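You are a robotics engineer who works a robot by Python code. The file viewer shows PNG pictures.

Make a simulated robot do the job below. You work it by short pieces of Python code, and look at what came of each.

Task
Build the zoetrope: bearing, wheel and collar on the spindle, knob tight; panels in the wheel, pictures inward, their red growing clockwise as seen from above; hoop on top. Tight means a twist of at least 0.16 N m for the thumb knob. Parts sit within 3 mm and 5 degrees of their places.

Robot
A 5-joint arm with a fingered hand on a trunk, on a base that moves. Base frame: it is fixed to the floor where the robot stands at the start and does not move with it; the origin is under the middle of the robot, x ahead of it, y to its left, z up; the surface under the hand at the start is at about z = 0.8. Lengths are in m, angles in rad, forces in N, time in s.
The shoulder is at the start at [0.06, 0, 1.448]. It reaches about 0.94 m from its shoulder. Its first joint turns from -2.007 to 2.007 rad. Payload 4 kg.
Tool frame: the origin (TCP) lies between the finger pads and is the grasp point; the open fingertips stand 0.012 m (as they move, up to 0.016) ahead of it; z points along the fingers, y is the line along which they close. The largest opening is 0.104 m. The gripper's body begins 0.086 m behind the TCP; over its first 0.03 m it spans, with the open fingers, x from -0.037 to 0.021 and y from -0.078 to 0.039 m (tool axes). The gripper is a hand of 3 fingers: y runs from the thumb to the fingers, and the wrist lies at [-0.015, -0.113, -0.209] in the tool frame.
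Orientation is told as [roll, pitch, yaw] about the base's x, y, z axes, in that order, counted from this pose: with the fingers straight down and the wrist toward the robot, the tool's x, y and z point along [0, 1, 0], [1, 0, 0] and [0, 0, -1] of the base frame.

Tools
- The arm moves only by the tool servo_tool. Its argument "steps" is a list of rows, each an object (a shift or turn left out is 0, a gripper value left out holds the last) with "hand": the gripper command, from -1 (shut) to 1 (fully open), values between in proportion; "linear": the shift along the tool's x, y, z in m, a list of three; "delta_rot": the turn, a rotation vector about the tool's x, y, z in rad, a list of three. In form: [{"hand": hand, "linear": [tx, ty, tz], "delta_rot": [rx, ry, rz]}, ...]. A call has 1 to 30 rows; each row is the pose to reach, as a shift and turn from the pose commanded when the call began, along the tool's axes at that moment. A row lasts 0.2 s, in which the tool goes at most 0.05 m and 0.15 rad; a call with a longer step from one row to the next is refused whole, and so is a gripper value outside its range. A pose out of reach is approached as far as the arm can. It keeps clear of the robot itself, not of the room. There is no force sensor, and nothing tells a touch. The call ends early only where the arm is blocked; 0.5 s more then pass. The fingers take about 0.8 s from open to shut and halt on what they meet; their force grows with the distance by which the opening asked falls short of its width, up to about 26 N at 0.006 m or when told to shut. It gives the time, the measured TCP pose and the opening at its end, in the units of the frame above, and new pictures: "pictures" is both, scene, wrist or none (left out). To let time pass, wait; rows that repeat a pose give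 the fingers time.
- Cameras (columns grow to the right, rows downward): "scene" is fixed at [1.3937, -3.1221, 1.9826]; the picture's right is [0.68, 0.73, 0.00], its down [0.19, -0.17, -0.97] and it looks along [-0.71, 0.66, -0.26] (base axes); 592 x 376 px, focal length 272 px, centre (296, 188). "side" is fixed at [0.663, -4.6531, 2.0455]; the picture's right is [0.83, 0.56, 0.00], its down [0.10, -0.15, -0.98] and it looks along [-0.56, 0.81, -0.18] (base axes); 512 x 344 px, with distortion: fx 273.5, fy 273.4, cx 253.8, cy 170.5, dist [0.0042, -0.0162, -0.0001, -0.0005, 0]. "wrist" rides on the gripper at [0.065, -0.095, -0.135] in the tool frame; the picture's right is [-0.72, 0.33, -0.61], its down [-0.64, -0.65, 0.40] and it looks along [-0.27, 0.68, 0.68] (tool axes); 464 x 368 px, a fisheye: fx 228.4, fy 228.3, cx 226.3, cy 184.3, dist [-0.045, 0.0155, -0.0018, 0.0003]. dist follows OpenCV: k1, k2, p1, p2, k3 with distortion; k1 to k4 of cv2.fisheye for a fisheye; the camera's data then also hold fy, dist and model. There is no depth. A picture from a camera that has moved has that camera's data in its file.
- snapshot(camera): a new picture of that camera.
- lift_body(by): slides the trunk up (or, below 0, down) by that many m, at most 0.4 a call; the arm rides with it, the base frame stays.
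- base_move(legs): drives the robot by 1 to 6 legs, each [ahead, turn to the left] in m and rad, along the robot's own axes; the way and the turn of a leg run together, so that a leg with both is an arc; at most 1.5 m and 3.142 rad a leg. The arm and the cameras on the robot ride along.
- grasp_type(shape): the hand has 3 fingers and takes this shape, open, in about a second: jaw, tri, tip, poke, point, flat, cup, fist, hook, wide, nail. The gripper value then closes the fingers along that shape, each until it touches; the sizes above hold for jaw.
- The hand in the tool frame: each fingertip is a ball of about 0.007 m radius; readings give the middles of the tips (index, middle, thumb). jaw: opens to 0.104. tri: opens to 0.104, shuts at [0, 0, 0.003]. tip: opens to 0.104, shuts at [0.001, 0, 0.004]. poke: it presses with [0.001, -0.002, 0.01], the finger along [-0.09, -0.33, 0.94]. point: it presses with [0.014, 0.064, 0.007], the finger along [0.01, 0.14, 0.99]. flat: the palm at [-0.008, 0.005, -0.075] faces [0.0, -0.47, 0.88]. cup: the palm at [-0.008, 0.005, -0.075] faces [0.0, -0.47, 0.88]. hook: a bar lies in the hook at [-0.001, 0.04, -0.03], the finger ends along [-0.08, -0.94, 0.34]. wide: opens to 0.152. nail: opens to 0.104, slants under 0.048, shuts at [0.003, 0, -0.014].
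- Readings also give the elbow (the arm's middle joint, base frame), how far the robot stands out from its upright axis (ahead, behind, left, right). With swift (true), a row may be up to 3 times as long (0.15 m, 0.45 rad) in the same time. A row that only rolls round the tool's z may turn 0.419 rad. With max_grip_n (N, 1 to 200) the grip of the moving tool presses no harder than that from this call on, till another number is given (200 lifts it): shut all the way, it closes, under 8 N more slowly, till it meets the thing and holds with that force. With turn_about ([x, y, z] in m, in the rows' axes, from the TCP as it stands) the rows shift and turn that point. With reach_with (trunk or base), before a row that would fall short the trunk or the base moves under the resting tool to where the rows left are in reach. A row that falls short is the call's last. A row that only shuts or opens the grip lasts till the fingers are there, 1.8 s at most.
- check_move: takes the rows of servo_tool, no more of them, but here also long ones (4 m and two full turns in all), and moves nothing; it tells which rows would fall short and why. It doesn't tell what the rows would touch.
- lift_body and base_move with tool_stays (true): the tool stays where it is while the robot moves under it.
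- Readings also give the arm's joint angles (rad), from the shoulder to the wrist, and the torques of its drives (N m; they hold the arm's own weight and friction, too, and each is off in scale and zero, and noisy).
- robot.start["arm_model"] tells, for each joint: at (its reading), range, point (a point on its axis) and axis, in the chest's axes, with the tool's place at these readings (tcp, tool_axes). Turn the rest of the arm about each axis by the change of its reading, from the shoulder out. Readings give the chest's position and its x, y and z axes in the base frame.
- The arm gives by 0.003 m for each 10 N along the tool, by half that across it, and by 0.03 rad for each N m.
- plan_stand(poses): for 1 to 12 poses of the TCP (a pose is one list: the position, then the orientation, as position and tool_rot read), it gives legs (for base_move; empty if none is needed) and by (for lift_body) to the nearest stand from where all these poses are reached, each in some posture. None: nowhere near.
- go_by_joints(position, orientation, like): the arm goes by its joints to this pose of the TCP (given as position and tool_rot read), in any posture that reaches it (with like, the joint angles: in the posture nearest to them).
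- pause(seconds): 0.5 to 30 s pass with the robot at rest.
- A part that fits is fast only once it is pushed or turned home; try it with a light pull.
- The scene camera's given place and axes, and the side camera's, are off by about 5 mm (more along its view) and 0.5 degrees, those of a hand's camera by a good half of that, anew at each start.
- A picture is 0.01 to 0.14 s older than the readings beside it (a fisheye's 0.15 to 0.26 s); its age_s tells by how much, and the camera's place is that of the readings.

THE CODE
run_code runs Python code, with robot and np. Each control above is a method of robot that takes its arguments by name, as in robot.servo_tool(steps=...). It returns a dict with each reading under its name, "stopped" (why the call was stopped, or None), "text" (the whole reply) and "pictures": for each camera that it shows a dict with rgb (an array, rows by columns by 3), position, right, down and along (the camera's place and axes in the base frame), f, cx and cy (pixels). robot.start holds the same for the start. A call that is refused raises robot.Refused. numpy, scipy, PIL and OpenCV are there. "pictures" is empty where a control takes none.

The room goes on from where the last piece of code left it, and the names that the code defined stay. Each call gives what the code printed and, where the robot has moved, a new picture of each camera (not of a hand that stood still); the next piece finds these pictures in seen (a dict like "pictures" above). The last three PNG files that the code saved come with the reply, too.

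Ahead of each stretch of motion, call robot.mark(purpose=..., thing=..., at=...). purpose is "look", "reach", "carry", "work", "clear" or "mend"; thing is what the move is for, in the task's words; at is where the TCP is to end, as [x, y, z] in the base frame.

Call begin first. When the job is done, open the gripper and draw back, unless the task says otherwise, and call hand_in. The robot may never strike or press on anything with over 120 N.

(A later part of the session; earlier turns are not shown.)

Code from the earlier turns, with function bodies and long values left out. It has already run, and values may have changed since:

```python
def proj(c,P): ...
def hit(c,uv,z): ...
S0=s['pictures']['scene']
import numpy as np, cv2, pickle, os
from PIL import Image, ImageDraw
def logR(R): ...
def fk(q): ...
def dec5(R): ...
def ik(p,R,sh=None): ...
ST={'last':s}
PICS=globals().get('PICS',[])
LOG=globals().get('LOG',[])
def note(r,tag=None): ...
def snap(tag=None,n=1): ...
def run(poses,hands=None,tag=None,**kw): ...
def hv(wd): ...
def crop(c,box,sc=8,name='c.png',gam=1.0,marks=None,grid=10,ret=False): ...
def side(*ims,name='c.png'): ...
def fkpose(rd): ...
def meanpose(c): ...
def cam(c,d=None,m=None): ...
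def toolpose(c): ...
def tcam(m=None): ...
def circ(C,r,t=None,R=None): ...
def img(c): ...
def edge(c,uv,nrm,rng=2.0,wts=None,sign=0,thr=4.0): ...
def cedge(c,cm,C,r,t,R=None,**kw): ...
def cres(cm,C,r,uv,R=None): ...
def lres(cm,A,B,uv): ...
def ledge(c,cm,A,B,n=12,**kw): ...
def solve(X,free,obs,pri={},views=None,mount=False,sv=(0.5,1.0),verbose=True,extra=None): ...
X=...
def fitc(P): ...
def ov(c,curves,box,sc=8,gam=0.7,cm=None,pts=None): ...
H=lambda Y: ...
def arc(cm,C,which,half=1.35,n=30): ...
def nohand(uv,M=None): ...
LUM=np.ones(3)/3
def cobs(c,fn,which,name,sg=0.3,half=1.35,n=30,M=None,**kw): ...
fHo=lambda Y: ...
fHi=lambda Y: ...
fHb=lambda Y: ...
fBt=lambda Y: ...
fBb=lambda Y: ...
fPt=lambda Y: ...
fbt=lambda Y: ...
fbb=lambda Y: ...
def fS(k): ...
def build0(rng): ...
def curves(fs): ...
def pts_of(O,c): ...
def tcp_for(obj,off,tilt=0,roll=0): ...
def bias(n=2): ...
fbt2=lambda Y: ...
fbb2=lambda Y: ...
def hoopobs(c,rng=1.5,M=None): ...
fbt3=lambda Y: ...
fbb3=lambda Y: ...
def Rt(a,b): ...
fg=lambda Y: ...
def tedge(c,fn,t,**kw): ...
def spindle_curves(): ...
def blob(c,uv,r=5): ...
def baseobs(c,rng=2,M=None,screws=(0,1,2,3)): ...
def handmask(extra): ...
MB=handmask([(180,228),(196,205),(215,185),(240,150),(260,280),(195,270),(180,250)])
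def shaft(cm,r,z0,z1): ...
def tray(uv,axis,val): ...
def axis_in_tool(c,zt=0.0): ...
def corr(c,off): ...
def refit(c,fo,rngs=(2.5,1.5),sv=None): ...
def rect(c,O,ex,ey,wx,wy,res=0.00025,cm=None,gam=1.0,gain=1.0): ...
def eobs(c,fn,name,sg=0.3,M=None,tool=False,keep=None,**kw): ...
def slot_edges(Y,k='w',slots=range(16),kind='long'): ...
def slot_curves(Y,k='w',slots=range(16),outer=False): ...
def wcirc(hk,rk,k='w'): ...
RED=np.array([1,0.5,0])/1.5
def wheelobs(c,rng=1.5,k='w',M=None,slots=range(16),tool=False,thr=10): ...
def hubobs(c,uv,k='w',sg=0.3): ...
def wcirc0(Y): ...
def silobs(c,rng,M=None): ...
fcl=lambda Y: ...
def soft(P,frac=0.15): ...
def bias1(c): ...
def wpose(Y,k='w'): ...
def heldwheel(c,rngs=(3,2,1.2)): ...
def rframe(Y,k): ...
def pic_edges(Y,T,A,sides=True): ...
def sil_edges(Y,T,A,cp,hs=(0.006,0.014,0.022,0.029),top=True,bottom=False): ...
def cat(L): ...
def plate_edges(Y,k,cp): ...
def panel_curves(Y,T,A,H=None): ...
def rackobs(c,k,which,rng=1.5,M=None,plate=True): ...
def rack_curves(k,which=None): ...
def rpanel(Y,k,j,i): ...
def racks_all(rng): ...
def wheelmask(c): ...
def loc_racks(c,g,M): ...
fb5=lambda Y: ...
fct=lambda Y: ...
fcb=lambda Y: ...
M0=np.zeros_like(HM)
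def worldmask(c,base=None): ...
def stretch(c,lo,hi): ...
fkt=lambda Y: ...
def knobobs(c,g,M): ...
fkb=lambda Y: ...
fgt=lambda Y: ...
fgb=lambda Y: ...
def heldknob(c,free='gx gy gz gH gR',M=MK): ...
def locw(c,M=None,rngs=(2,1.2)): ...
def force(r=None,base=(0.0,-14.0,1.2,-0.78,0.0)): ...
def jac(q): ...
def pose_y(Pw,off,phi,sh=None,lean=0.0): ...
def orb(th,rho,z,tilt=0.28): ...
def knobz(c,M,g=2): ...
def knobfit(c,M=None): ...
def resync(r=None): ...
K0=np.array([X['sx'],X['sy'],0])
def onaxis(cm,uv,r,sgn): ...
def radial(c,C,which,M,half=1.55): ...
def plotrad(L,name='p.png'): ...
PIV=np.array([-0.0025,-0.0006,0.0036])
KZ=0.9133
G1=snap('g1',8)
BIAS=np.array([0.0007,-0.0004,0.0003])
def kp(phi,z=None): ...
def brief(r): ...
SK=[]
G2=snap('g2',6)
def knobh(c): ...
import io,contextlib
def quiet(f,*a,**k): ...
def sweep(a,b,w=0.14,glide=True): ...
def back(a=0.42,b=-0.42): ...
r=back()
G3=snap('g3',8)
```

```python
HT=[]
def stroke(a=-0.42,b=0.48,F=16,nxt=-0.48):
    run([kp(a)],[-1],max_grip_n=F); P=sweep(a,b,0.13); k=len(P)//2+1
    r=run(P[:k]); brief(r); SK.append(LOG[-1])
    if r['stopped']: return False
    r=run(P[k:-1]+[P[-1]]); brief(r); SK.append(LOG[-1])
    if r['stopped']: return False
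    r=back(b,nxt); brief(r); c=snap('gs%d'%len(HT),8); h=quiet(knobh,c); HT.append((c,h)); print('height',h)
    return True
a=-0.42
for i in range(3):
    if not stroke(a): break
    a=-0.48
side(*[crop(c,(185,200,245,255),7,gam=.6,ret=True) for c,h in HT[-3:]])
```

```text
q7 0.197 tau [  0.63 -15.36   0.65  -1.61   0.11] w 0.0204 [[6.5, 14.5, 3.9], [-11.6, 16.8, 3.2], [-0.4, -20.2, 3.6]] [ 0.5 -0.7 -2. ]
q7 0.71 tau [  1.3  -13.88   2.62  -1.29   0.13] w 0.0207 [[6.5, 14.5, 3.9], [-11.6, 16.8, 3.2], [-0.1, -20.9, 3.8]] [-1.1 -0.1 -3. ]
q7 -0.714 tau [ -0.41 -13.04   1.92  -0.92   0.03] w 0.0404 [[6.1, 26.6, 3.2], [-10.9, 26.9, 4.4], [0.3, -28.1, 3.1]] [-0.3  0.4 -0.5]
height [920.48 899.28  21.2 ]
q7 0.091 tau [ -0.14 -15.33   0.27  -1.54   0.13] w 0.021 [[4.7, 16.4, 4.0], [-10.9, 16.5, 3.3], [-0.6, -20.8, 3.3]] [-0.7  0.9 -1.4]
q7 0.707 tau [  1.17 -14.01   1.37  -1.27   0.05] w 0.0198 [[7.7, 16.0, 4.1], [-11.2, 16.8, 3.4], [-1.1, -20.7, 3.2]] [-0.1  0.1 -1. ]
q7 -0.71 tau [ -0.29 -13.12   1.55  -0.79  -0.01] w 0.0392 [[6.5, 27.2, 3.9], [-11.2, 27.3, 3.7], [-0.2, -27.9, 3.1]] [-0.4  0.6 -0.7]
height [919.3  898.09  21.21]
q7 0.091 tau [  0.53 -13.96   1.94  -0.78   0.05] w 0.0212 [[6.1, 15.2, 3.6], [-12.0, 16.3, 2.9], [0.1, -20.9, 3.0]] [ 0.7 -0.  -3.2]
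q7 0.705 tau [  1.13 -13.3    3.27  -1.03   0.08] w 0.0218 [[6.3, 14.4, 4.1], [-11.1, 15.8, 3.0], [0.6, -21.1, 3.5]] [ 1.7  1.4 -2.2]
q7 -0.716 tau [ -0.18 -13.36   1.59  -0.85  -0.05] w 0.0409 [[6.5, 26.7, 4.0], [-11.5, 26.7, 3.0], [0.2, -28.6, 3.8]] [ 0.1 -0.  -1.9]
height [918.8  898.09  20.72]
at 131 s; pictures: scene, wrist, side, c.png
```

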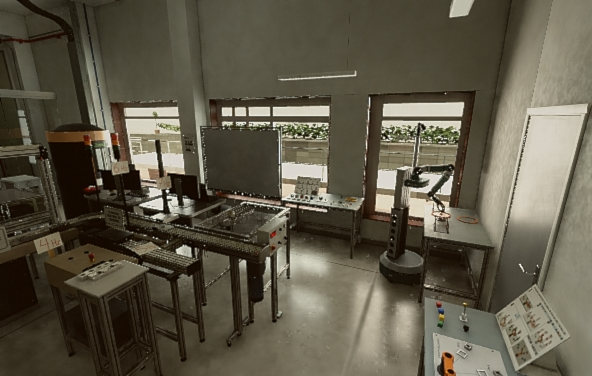

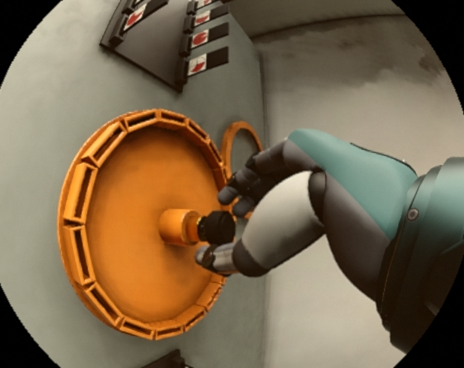

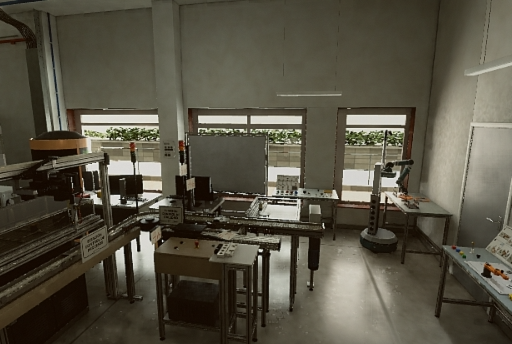

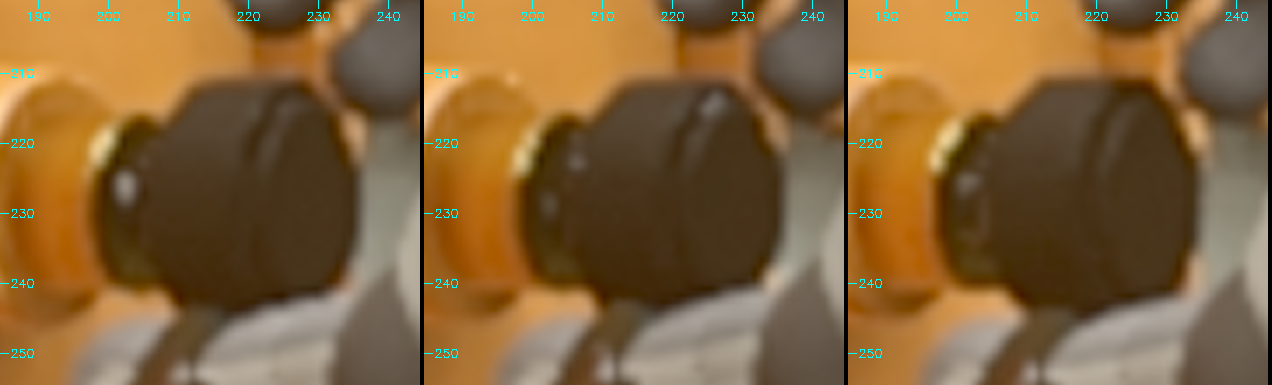

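```python
def back(a,b):
    P=[kp(a)]+sweep(a,b,0.145); return run(P,[hv(0.038)]*len(P))
def twist(r):
    """twist about the upright from the roll and first joints' torques"""
    q=r['joint angles']; J=jac(q); t=np.array(r['joint torques']); p,R=fk(q)
    Rt_=R; off=R@PIV; Jp=J[:3]+np.cross(J[3:].T,off).T
    tau=np.array([t[0]+0.2,t[1]+13.5,t[3]-1.75,t[5]+0.83,t[6]+0.035*np.sin(q[6])*0])
    A=np.c_[Jp.T,J[5],J[3:].T@R[:,1]]; W=1/np.array([.3,.45,.3,.08,.04])
    x=np.linalg.lstsq(np.vstack([A*W[:,None],np.diag([1/8,1/8,1/8,1/1.,1/.06])]),np.r_[tau*W,np.zeros(5)],rcond=None)[0]
    return round(-x[3],3),np.round(-x[:3],1)
print([twist(r)[0] for r in SK])
def stroke(a,b=0.55,F=10,nxt=-0.55):
    global KZ
    P=[kp(a)]+sweep(a,b,0.14); r=run(P,[-1]*len(P),max_grip_n=F); SK.append(LOG[-1]); print(twist(r),end=' '); brief(r)
    if r['stopped']: return False
    KZ=max(KZ-0.0002,0.9103); r=back(b,nxt); c=snap('gs%d'%len(HT),8); h=quiet(knobh,c); HT.append((c,h)); print('height',h,r['clock'])
    return twist(SK[-1])[0]<0.2
KZ=0.9130; a=-0.48
for i in range(6):
    if not stroke(a): break
    a=-0.55
side(*[crop(c,(185,200,245,255),7,gam=.6,ret=True) for c,h in HT[-5::2]])
```

```text
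[np.float64(0.101), np.float64(0.104), np.float64(0.056), np.float64(0.143), np.float64(0.198), np.float64(0.093), np.float64(0.096), np.float64(0.147), np.float64(0.169)]
(np.float64(0.061), array([ 1.4,  4.5, -1.3])) q7 0.798 tau [  0.71 -11.66   3.41  -0.47  -0.06] w 0.023 [[6.4, 15.6, 4.0], [-11.9, 16.8, 3.5], [0.1, -21.9, 3.3]] [ 0.2  1.1 -0.1]
height [919.3  898.12  21.19] 138.3
(np.float64(0.135), array([-1.5,  1.2, -5.4])) q7 0.794 tau [  0.54 -14.95   1.55  -1.85   0.22] w 0.0226 [[6.4, 15.7, 4.8], [-12.5, 16.4, 3.8], [-0.9, -21.4, 3.1]] [ 1.2  0.8 -1.4]
height [919.39 898.12  21.27] 146.8
(np.float64(0.03), array([ 1.3,  1.7, -2.6])) q7 0.792 tau [  0.01 -12.98   2.73  -0.94   0.03] w 0.0204 [[5.7, 15.7, 3.5], [-10.4, 17.1, 4.3], [-0.1, -21.5, 3.5]] [ 1.7 -0.3 -1.4]
height [918.17 897.69  20.47] 155.3
(np.float64(0.142), array([ 0.1, -0.1, -1.9])) q7 0.792 tau [ -0.11 -14.04   1.82  -1.14   0.15] w 0.0222 [[6.1, 17.1, 4.6], [-11.3, 18.0, 4.0], [-0.1, -20.7, 3.2]] [-0.1  0.  -1.6]
height [918.53 897.91  20.62] 164.0
(np.float64(-0.014), array([ 1.5,  2.1, -3.1])) q7 0.789 tau [  0.02 -12.77   2.93  -0.96   0.  ] w 0.0217 [[5.6, 15.4, 4.8], [-9.8, 16.1, 2.9], [-0.3, -22.1, 3.9]] [ 0.1 -1.1 -2.5]
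height [918.32 898.06  20.26] 172.5
(np.float64(-0.013), array([ 1.4,  1.6, -4.6])) q7 0.796 tau [ -0.08 -14.33   2.91  -1.21   0.05] w 0.0228 [[5.7, 15.3, 4.0], [-12.2, 15.9, 3.9], [0.2, -21.8, 2.3]] [ 0.9  1.6 -3. ]
height [918.07 898.1   19.96] 181.0
at 181 s; pictures: scene, wrist, side, c.png
```

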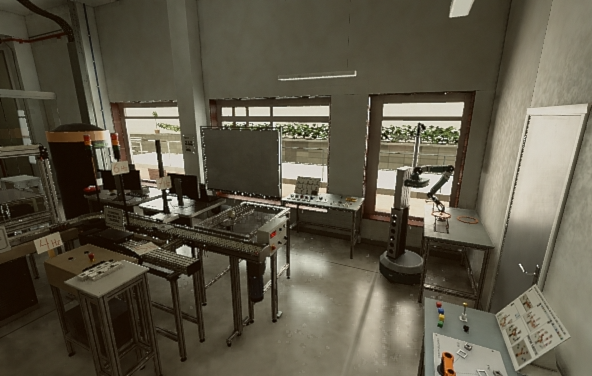

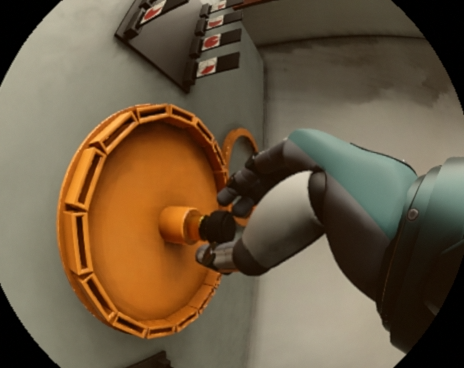

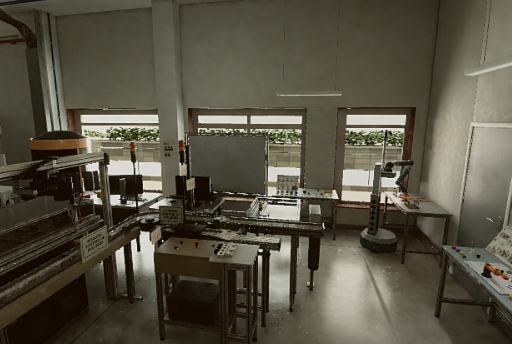

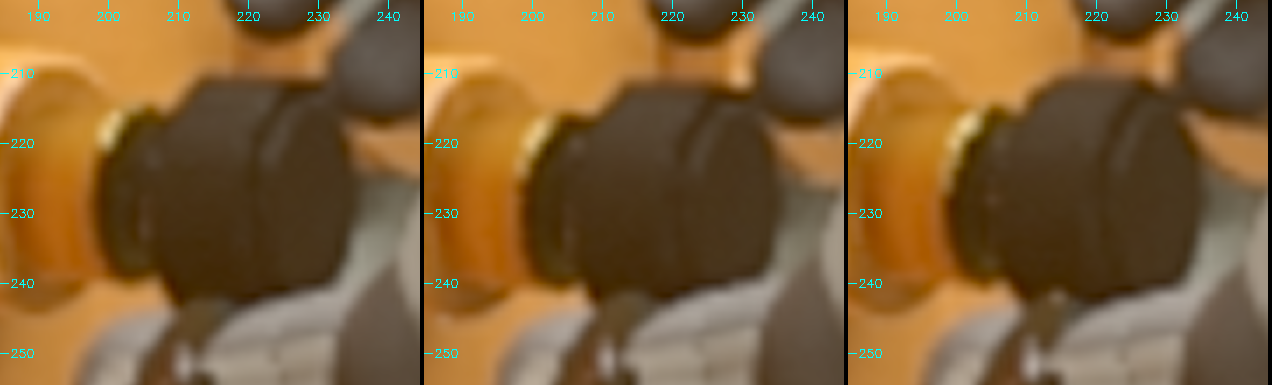

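```python
for i in range(6):
    if not stroke(-0.55): break
side(*[crop(c,(185,200,245,255),7,gam=.6,ret=True) for c,h in HT[-5::2]])
```

```text
(np.float64(-0.014), array([ 0.3,  2. , -5.3])) q7 0.792 tau [  0.22 -14.59   2.54  -1.46   0.07] w 0.0197 [[7.5, 14.2, 3.8], [-11.4, 15.6, 3.7], [-1.0, -21.6, 3.2]] [ 1.4  0.  -2.5]
height [917.97 897.83  20.14] 189.4
(np.float64(0.071), array([ 0.7,  0.6, -3.6])) q7 0.789 tau [ -0.11 -14.05   2.27  -1.27   0.12] w 0.0203 [[6.1, 15.1, 5.0], [-12.7, 15.6, 3.0], [-0.5, -21.3, 3.3]] [-0.3  1.  -2.5]
height [917.92 897.99  19.93] 197.8
(np.float64(0.1), array([ 3. ,  1.5, -3.4])) q7 0.791 tau [ -0.29 -12.92   3.44  -0.8    0.08] w 0.0223 [[6.8, 14.7, 4.0], [-11.1, 16.7, 4.9], [0.4, -21.8, 3.3]] [ 1.3  0.5 -2.3]
height [917.47 898.3   19.18] 206.2
(np.float64(0.037), array([ 1.8,  1. , -5.6])) q7 0.794 tau [ -0.26 -13.52   2.81  -1.44   0.13] w 0.0209 [[7.0, 14.2, 4.9], [-10.9, 15.4, 4.2], [0.1, -22.2, 3.3]] [ 2.7  0.  -2.7]
height [917.8  897.99  19.81] 214.4
(np.float64(0.113), array([ 0.7,  5.4, -1.3])) q7 0.799 tau [  1.16 -12.61   3.44  -0.43  -0.05] w 0.0218 [[6.9, 14.0, 3.3], [-12.6, 17.3, 3.7], [1.5, -20.5, 2.3]] [-0.5  2.2 -2.3]
height [917.19 898.17  19.02] 222.3
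(np.float64(0.156), array([ 1.1,  7.9, -1.7])) q7 0.794 tau [  1.75 -11.12   4.18  -0.25  -0.08] w 0.022 [[6.6, 13.1, 3.0], [-9.7, 16.0, 4.8], [1.9, -22.1, 3.0]] [ 1.6  1.9 -2.2]
height [917.21 897.91  19.3 ] 230.0
at 230 s; pictures: scene, wrist, side, c.png
```

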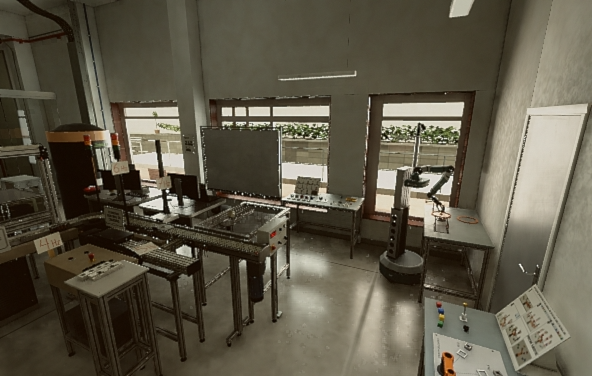

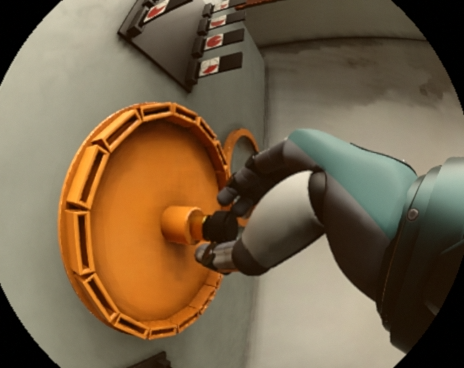

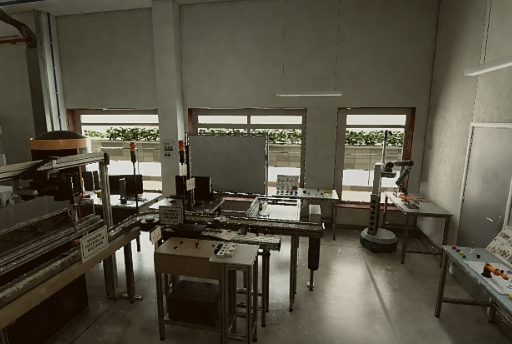

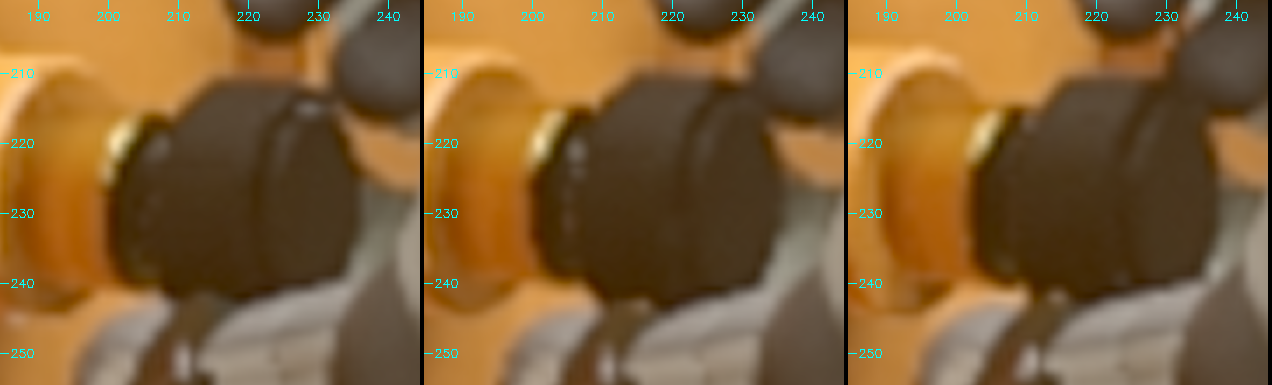

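```python
def stroke2(a=-0.55,b=0.55,F=12,nxt=-0.55):
    P=[kp(a)]+sweep(a,b,0.135); k=len(P)//2
    for part in (P[:k],P[k:]):
        r=run(part,[-1]*len(part),max_grip_n=F); SK.append(LOG[-1]); print(twist(r),end=' '); brief(r)
        if r['stopped'] or twist(r)[0]>0.24: return False
    r=back(b,nxt); c=snap('gs%d'%len(HT),8); h=quiet(knobh,c); HT.append((c,h)); print('height',h,r['clock'])
    return True
KZ=0.9120
for i in range(3):
    if not stroke2(): break
```

```text
(np.float64(0.087), array([-0.6, -0.3, -0. ])) q7 -0.073 tau [ -0.07 -13.97   1.39  -0.95   0.07] w 0.0216 [[6.9, 14.0, 2.4], [-10.6, 15.5, 3.8], [-2.6, -22.9, 3.0]] [ 0.2  2.5 -3.5]
(np.float64(0.06), array([ 0.9, 11.1,  0.9])) q7 0.791 tau [  2.51 -10.68   4.95   0.51  -0.31] w 0.0212 [[6.0, 12.3, 2.9], [-10.6, 15.5, 3.8], [1.5, -20.8, 3.7]] [ 1.6  3.8 -1.2]
height [917.14 897.79  19.35] 237.8
(np.float64(0.14), array([-3.4,  4. ,  2.4])) q7 -0.072 tau [  1.6  -13.82   1.41  -0.56  -0.1 ] w 0.0217 [[6.2, 12.7, 3.0], [-11.2, 15.2, 4.4], [-0.5, -22.3, 2.9]] [ 0.4  2.7 -2.3]
(np.float64(0.138), array([ 1.8, 10.7, -1.1])) q7 0.792 tau [ 2.29 -9.96  5.12  0.18 -0.19] w 0.0217 [[5.1, 11.6, 3.5], [-9.7, 16.0, 3.9], [3.2, -21.1, 2.1]] [ 1.8  4.6 -1.9]
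height [917.89 898.18  19.7 ] 245.9
(np.float64(0.195), array([-4. ,  3.2, -0.7])) q7 -0.068 tau [  1.59 -15.18   0.95  -1.12  -0.02] w 0.0208 [[6.5, 14.1, 3.4], [-11.7, 16.4, 4.1], [-1.9, -22.0, 3.8]] [-0.4  3.3 -3.3]
(np.float64(0.184), array([-1.9, 13.2, -1.4])) q7 0.796 tau [  3.73 -10.78   4.24  -0.18  -0.18] w 0.0187 [[7.0, 11.3, 4.3], [-11.0, 15.8, 3.8], [3.2, -21.2, 2.9]] [ 2.4  4.1 -1.3]
height [917.21 898.07  19.14] 253.9
at 254 s; pictures: scene, wrist, side
```

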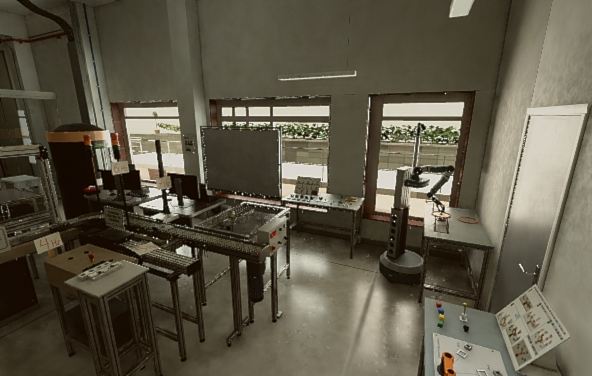

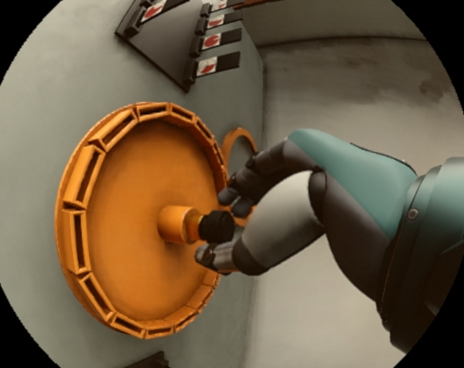

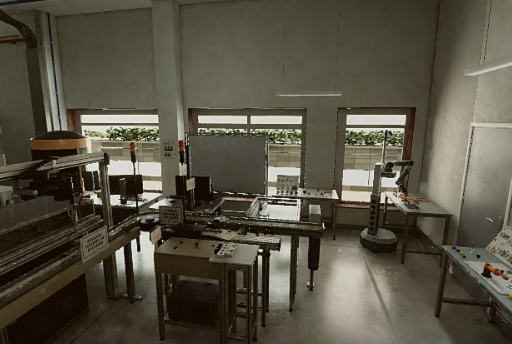

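```python
for c,h in HT[-8:]: print(np.round(bias1(c)*1e3,1),end=' ')
print()
bb=np.mean([bias1(c) for c,h in HT[-3:]],0); BIAS=np.array([bb[0],bb[1],0])*0.5+np.array([0.0007,-0.0004,0])*0.5; KZ=0.9115-bb[2]*0.8
print(BIAS,KZ)
r=run(sweep(-0.55,-0.28)); brief(r); print(twist(r))
r=run([kp(-0.28)]*2,[-1,-1],max_grip_n=22); print(twist(r),end=' '); brief(r)
for seg in ([-0.25,-0.2,-0.15],[-0.11,-0.06,-0.02],[0.02,0.07,0.11]):
    r=run([kp(a) for a in seg]); SK.append(LOG[-1]); print(twist(r),end=' '); brief(r); last=seg[-1]
    if r['stopped'] or twist(r)[0]>0.33: break
```

```text
[ 1.6  0.4 -1.4] [ 2.  -0.  -0.5] [ 2.   0.  -1.1] [ 3.   0.1 -0.7] [ 1.7 -0.1 -2.4] [ 2.3 -0.  -1.2] [ 2.1  0.5 -2.2] [ 2.9  0.4 -1.1] 
[ 0.0016 -0.0001  0.    ] 0.9126628551070746
q7 -0.449 tau [  0.04 -14.37   1.32  -0.71   0.02] w 0.0387 [[6.3, 25.7, 3.9], [-11.0, 26.0, 4.1], [0.2, -28.0, 2.9]] [ 0.8 -0.  -1.2]
(np.float64(0.048), array([-0.9,  0.1,  1.4]))
(np.float64(-0.048), array([-0.3, -2.2,  0.5])) q7 -0.45 tau [ -0.76 -13.99   0.88  -1.12   0.02] w 0.0235 [[6.8, 15.5, 3.3], [-10.7, 15.6, 2.8], [0.2, -21.7, 3.0]] [ 1.3  0.4 -1.4]
(np.float64(0.129), array([-2.8, -2.3, -1.2])) q7 -0.248 tau [ -0.11 -15.94  -0.22  -1.71   0.12] w 0.0195 [[6.0, 10.8, 1.7], [-11.5, 15.5, 3.3], [-3.6, -21.9, 3.1]] [ 0.6  2.3 -1.1]
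(np.float64(0.357), array([-6.3,  4.6, -1.1])) q7 -0.03 tau [  2.55 -15.69   0.42  -1.39   0.03] w 0.0188 [[5.5, 11.4, 3.0], [-11.2, 17.4, 4.1], [0.6, -19.6, 3.1]] [-0.6  2.5 -2.1]
at 259 s; pictures: scene, wrist, side
```

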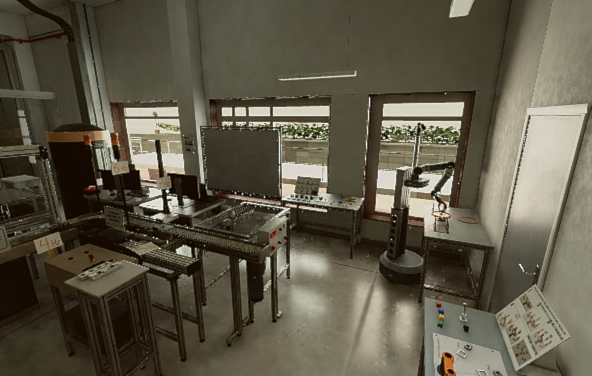

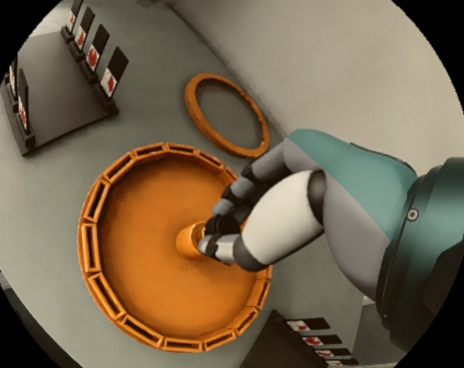

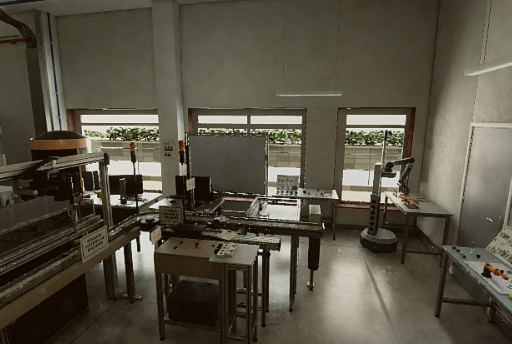

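```python
r=run([kp(a) for a in (0.01,0.05,0.08)]); SK.append(LOG[-1]); print(twist(r),end=' '); brief(r)
r=note(robot.pause(seconds=0.5)); print(twist(r),end=' '); brief(r)
```

```text
(np.float64(0.196), array([-6.7,  6.5, -1.1])) q7 0.126 tau [  2.94 -14.96   0.78  -1.32  -0.14] w 0.0188 [[5.5, 11.4, 3.0], [-11.2, 17.4, 4.1], [-0.5, -20.3, 2.7]] [-0.2  2.3 -1.6]
(np.float64(0.338), array([-5.5,  3.9,  2. ])) q7 0.131 tau [  2.19 -15.26   0.34  -0.97   0.05] w 0.0191 [[5.5, 11.4, 3.0], [-11.6, 16.6, 4.1], [-0.5, -20.3, 2.7]] [-0.1  2.5 -1.8]
at 260 s; pictures: scene, wrist, side
```

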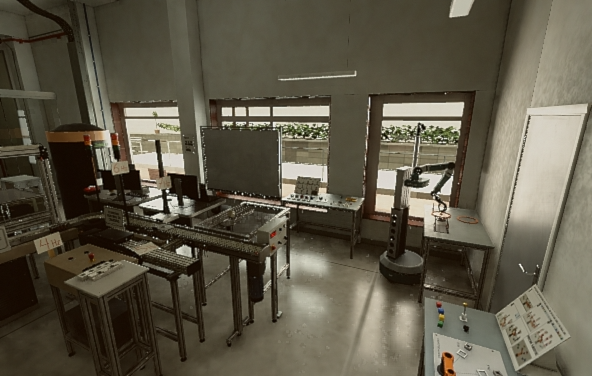

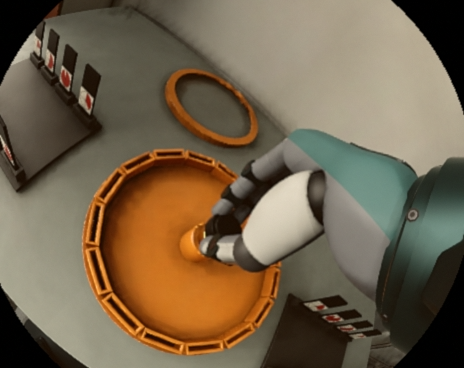

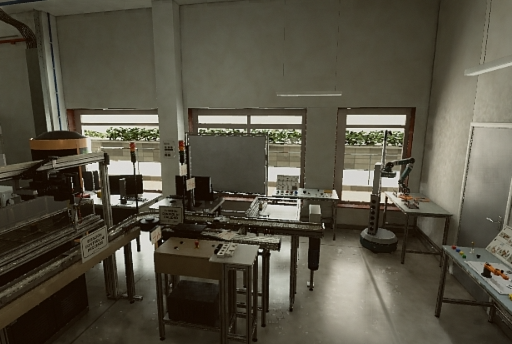

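```python
T1=[LOG[-1]['joint torques'],LOG[-2]['joint torques']]
for i in range(4): r=note(robot.pause(seconds=0.5)); T1.append(r['joint torques'])
q=r['joint angles']
r=run([kp(0.08)]*2,[hv(0.042)]*2); T0=[r['joint torques']]; brief(r)
for i in range(2): r=note(robot.pause(seconds=0.5)); T0.append(r['joint torques'])
T1=np.array(T1)[:,[0,1,3,5,6]]; T0=np.array(T0)[:,[0,1,3,5,6]]; print(T1,T0,sep='\n')
d=T1.mean(0)-T0.mean(0); J=jac(q); p,R=fk(q); Jp=J[:3]+np.cross(J[3:].T,R@np.array([-0.004,-0.002,0.0036])).T
A=np.c_[Jp.T,J[5]]; W=1/np.array([.3,.4,.25,.06,.04])/0.7; x=np.linalg.lstsq(A*W[:,None],d*W,rcond=None)[0]
print('F',-x[:3],'twist',-x[3],np.sqrt(np.linalg.inv((A*W[:,None]).T@(A*W[:,None]))[3,3]),d-A@x)
```

```text
q7 0.134 tau [ -0.51 -13.75   1.32  -0.78  -0.05] w 0.0433 [[6.0, 28.0, 3.5], [-11.5, 28.1, 4.3], [0.0, -29.5, 2.4]] [ 2.3  2.4 -2.5]
[[  2.19 -15.26   0.34  -0.97   0.05]
 [  2.94 -14.96   0.78  -1.32  -0.14]
 [  3.04 -14.74   0.95  -1.14   0.01]
 [  2.91 -14.83   1.12  -1.16  -0.01]
 [  2.77 -14.74   1.02  -1.1   -0.01]
 [  2.7  -14.57   0.81  -1.21   0.06]]
[[ -0.51 -13.75   1.32  -0.78  -0.05]
 [ -0.18 -13.45   1.29  -0.74  -0.01]
 [ -0.14 -14.02   1.23  -0.76  -0.02]]
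F [-5.5558  6.468  -1.8475] twist 0.3850249154384377 0.041290305580908446 [ 0.     -0.1211 -0.0087  0.0073  0.    ]
at 265 s; pictures: scene, wrist, side
```

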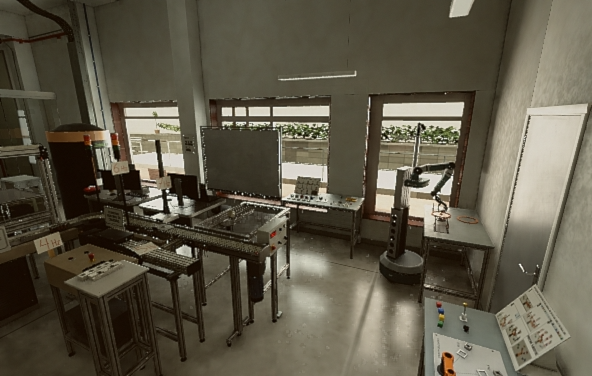

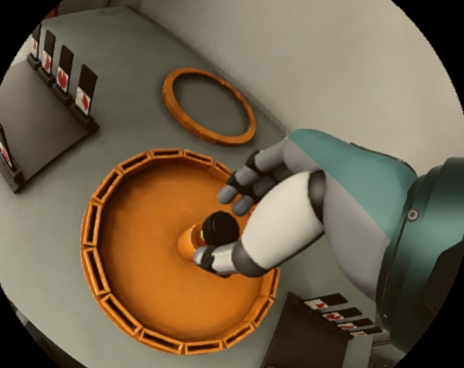

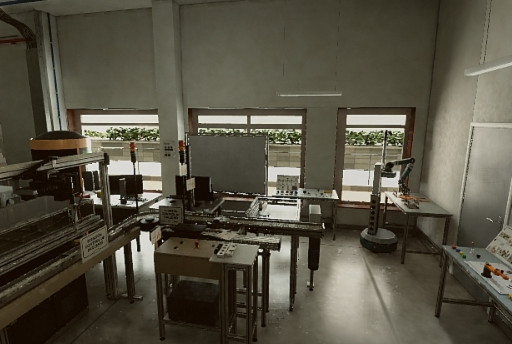

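```python
def picview(c,T,A,res=0.0002,half=0.018):
    O=T-A[:,1]*X['Tp']/2-A[:,2]*(X['q1']+X['q2'])/2
    return rect(c,O,-A[:,0],A[:,2],(-half,half),(-half,half),res)
def picscore(c,T,A):
    cm=cam(c); O=T-A[:,2]*0.049; P=np.array([O+A[:,0]*a*.014+A[:,2]*b*.015 for a,b in[(1,1),(1,-1),(-1,-1),(-1,1)]]); uv=proj(cm,P)
    if (cm['position']-O)@A[:,1]>0 or len(nohand(uv,MB))<4: return 0
    return cv2.contourArea(uv.astype(np.float32))
good=[c for c in PICS if 'd' in c]
rows=[]
for k in 'LR':
    for j in (1,0):
        row=[]
        for i in (3,2,1,0):
            T,A=rpanel(X,k,j,i); sc=sorted([(picscore(c,T,A),n) for n,c in enumerate(good)],reverse=True)[:2]
            for s_,n in sc:
                im=picview(good[n],T,A,0.00022).copy() if s_>0 else np.zeros((164,164,3),np.uint8); im=cv2.resize(im,(164,164)); cv2.putText(im,f'{k}{j}{i} {good[n]["tag"]} {int(s_)}',(2,12),0,.42,(0,255,255)); row.append(im)
        rows.append(np.hstack(row))
Image.fromarray(np.vstack(rows)).save('c.png')
```

```text
at 265 s; pictures: c.png
```

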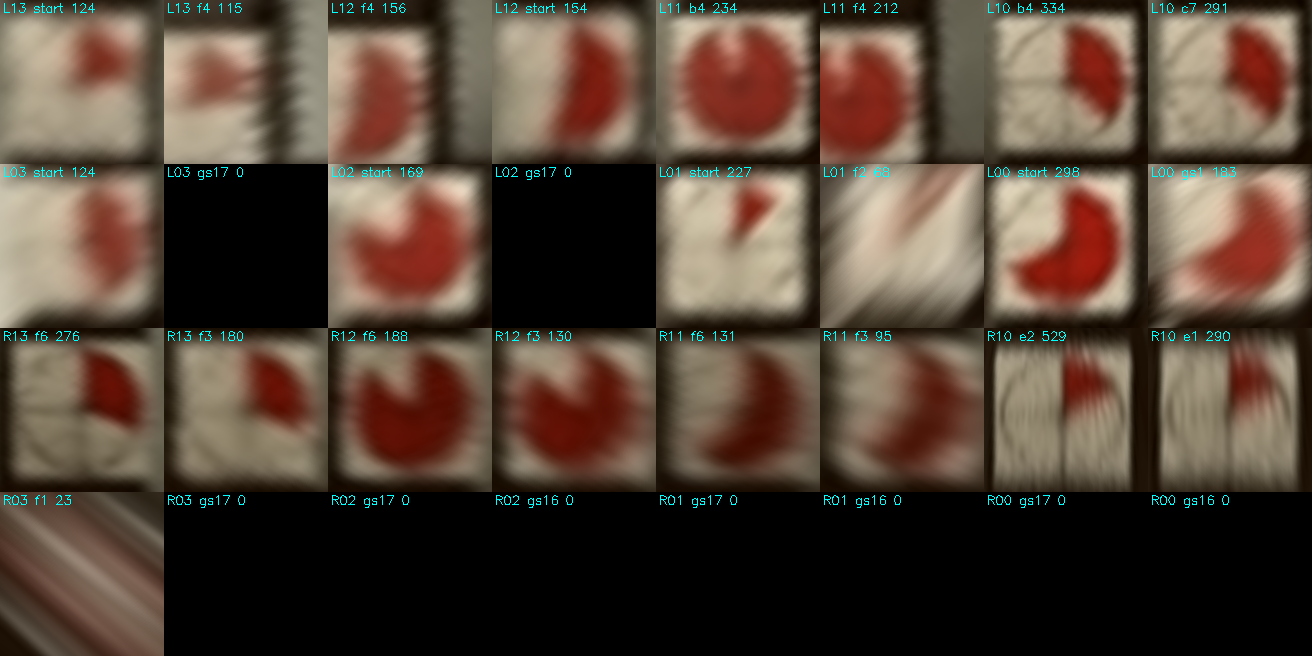

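```python
def qcmd(rd):
    p,R=rd['cmd']; sh=np.array([0.06,0,rd['chest position'][2]]); az,t,ro=dec5(R); k=ik(p,R,sh)
    return None if k is None else np.r_[-k[0],k[1:],ro]
prev=None
for n,rd in enumerate(LOG[:46]):
    qc=qcmd(rd); qm=np.array(rd['joint angles'])[[0,1,3,5,6]]
    if prev is not None: print(n,'step',np.round((qc-prev)*1e3).astype(int),' err',np.round((qm-qc)*1e3).astype(int),' pos-fk',np.round((np.array(rd['position'])-fkpose(rd)[0])*1e3,1))
    prev=qc
print('floor',hit(S0,np.array([(352,258),(289,278),(275,322),(360,245),(297,235)]),0.0))
th=np.linspace(0,2*np.pi,40); mk=[(proj(S0,np.c_[-0.28+0.29*np.cos(th),-0.058+0.29*np.sin(th),0*th]),(0,255,0),1)]
crop(S0,(260,170,500,330),4,marks=mk,grid=20,gam=.7)
```

```text
1 step [ 268  335 -646  310    0]  err [-1  1 -4  7  2]  pos-fk [ 1.5  1.  -0. ]
2 step [ -10  161 -160   -2    0]  err [  1   6 -10   6  -5]  pos-fk [ 0.7  0.8 -0.2]
3 step [ -89   38 -137   99    0]  err [ 1  6 -8  3 -2]  pos-fk [-0.7 -0.3 -0.5]
4 step [-11  57 -84  28   0]  err [-1  3 -9  6  0]  pos-fk [0.1 0.6 0.1]
5 step [ 2  7 -7  0  0]  err [-1  0 -1  1  0]  pos-fk [2.  0.3 0.4]
6 step [  0 -96 115 -20   0]  err [-1  3 -7  5  0]  pos-fk [0.8 0.3 0.2]
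7 step [-133 -284  967 -683    0]  err [ 1  1  0 -2 -2]  pos-fk [ 1.5  0.8 -0.5]
8 step [ -5  92 -86  -7   0]  err [ 1  0  3 -4  2]  pos-fk [ 0.2  0.5 -0.8]
9 step [  0  48 -52   4   0]  err [-1  2  0 -1  3]  pos-fk [ 0.1 -0.3 -2.2]
10 step [   1  140 -153   13    0]  err [ 3 -3  6 -4  2]  pos-fk [ 1.2 -0.7 -0.7]
11 step [ -2   8 -10   1   0]  err [ 2 -2  2  0  2]  pos-fk [ 0.5  0.2 -0.8]
12 step [   1 -261  270   -9    0]  err [ 3 -3 -1  2  0]  pos-fk [-1.2  0.5 -0.5]
13 step [ 810 -173 -119  292    0]  err [ 4 -4  2  0 -5]  pos-fk [ 1.8  0.1 -0.2]
14 step [   -1   444 -1099   655     0]  err [ 2 -1  0  2 -5]  pos-fk [ 1.4  0.9 -0.6]
15 step [  -6  181 -217   37    0]  err [ 0  2 -2  3  2]  pos-fk [ 0.7 -0.8  0.6]
16 step [ 0 -2  6 -4  0]  err [ 0  0 -3  1  0]  pos-fk [ 0.2  0.2 -2. ]
17 step [   1 -135  184  -49    0]  err [ 1 -1  1 -1  0]  pos-fk [ 1.4 -0.3  0.2]
18 step [-799 -300 1237 -936    0]  err [ 2 -2 -2  6 -2]  pos-fk [ 1.4 -0.4 -0.6]
19 step [ -2  53 -46  -7   0]  err [ 2 -1  1  1  0]  pos-fk [-0.2  0.1 -0.5]
20 step [   1  130 -136    6    0]  err [ 1 -3  4  0  2]  pos-fk [ 0.2 -0.4 -0.1]
21 step [ 0  3 -3  0  0]  err [ 1 -1  2  1  2]  pos-fk [-0.1  1.  -0.9]
22 step [   0 -221  219    2    0]  err [ 4 -2  1  2 -2]  pos-fk [0.4 0.8 0.2]
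23 step [  340   209 -1267  1058     0]  err [ 3  1 -4  7 -3]  pos-fk [0.7 0.2 1.2]
24 step [0 0 0 0 0]  err [ 3  2 -4  3 -3]  pos-fk [-0.9  1.3  1.2]
25 step [  -5  134 -145   11    0]  err [ 3  4 -9  6  0]  pos-fk [-0.8  0.5 -0.2]
26 step [0 0 0 0 0]  err [ 3  4 -8  6  0]  pos-fk [-0.4  0.7  0.1]
27 step [  -2 -112  148  -36    0]  err [ 2  1 -2  1  2]  pos-fk [-0.3 -1.2  0.8]
28 step [-331 -389 1386 -997    0]  err [ 4  3 -3 -3 -2]  pos-fk [-0.8  0.7 -0.4]
29 step [ -2  66 -48 -17   0]  err [ 6  3 -3 -2 -2]  pos-fk [ 0.4 -0.3 -0.6]
30 step [ -1  40 -33  -8   0]  err [ 5  3 -1 -4  0]  pos-fk [-1.3 -0.4  0.4]
31 step [0 0 0 0 0]  err [ 5  3 -1 -4  0]  pos-fk [-1.2 -0.4  0.3]
32 step [   0 -158  118   40    0]  err [ 3  4 -1 -6  0]  pos-fk [-1.6 -0.1  1.1]
33 step [1159  120 -662  542    0]  err [ 2  1 -7  7  0]  pos-fk [-1.4  1.2 -0.5]
34 step [ -17  161 -192   32    0]  err [ 3  0  0 -1 -5]  pos-fk [-1.2 -0.7  0.7]
35 step [ -3  73 -68  -5   0]  err [ 2  2 -4 -1 -2]  pos-fk [-0.4  0.8 -0.1]
36 step [0 0 0 0 0]  err [ 2  2 -4 -1 -2]  pos-fk [-0.4  0.7 -0.1]
37 step [  0 -88  86   2   0]  err [ 2  3 -6 -1 -2]  pos-fk [-1.2  0.8  0.5]
38 step [-1138  -221   804  -583     0]  err [ 4  5 -2  1 -9]  pos-fk [-0.1  0.7  0.6]
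39 step [ -3  37 -32  -6   0]  err [ 3  2 -2  5 -5]  pos-fk [-0.8  0.5  0.8]
40 step [ 2 13 -8 -5  0]  err [ 2  1 -2  6 -5]  pos-fk [-0.4  0.2  1.4]
41 step [ 0 11 -7 -4  0]  err [ 2 -5  1  7 -7]  pos-fk [-0.9  0.8  0.7]
42 step [-2 11 -8 -3  0]  err [ 4 -9  3  3 -5]  pos-fk [-0.7 -0.2  1.1]
43 step [  50   70    9 -140  489]  err [ 5 -2 -1  6 -4]  pos-fk [-0.5  1.   0.1]
44 step [0 0 0 0 0]  err [ 5  1 -4  3 -4]  pos-fk [-1.  -0.6 -0.9]
45 step [ -40 -191  147  105 -489]  err [ 1  3 -3  0 -2]  pos-fk [-1.7  0.1  0.6]
floor [[-0.6595 -0.1154  0.    ]
 [-0.901  -1.1163  0.    ]
 [-0.4233 -1.7233  0.    ]
 [-0.8188  0.3172  0.    ]
 [-1.7762 -0.1607  0.    ]]
at 265 s; pictures: c.png
```

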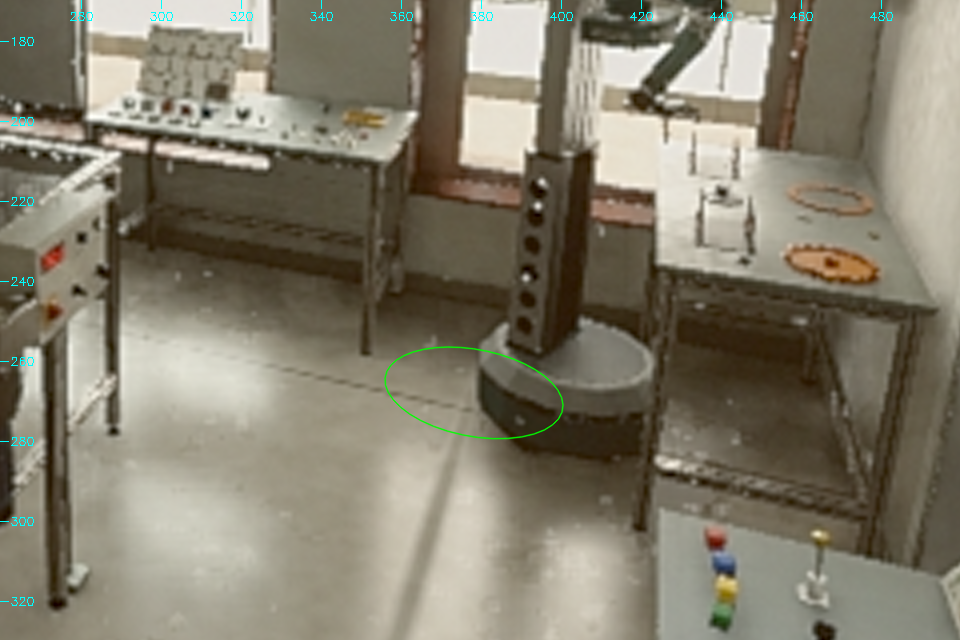

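```python
def avg(camera,n=8):
    L=[robot.snapshot(camera=camera)['pictures'][camera] for _ in range(n)]; c=dict(L[-1]); c['rgbf']=np.mean([l['rgb'].astype(np.float32) for l in L],0); return c
S1=avg('scene'); D1s=avg('side')
def known(): return [circ((X['hx'],X['hy'],0.81),0.1),circ((X['sx'],X['sy'],0.87),0.103),circ((0,0,0.0),0.286)]
side(crop(S1,(335,185,495,290),8,gam=.7,marks=[(proj(S1,P),(0,255,0),1) for P in known()],ret=True),name='c1.png')
side(crop(D1s,(315,180,455,270),9,gam=.7,marks=[(proj(D1s,P),(0,255,0),1) for P in known()],ret=True),name='c2.png')
```

```text
at 265 s; pictures: c1.png, c2.png
```

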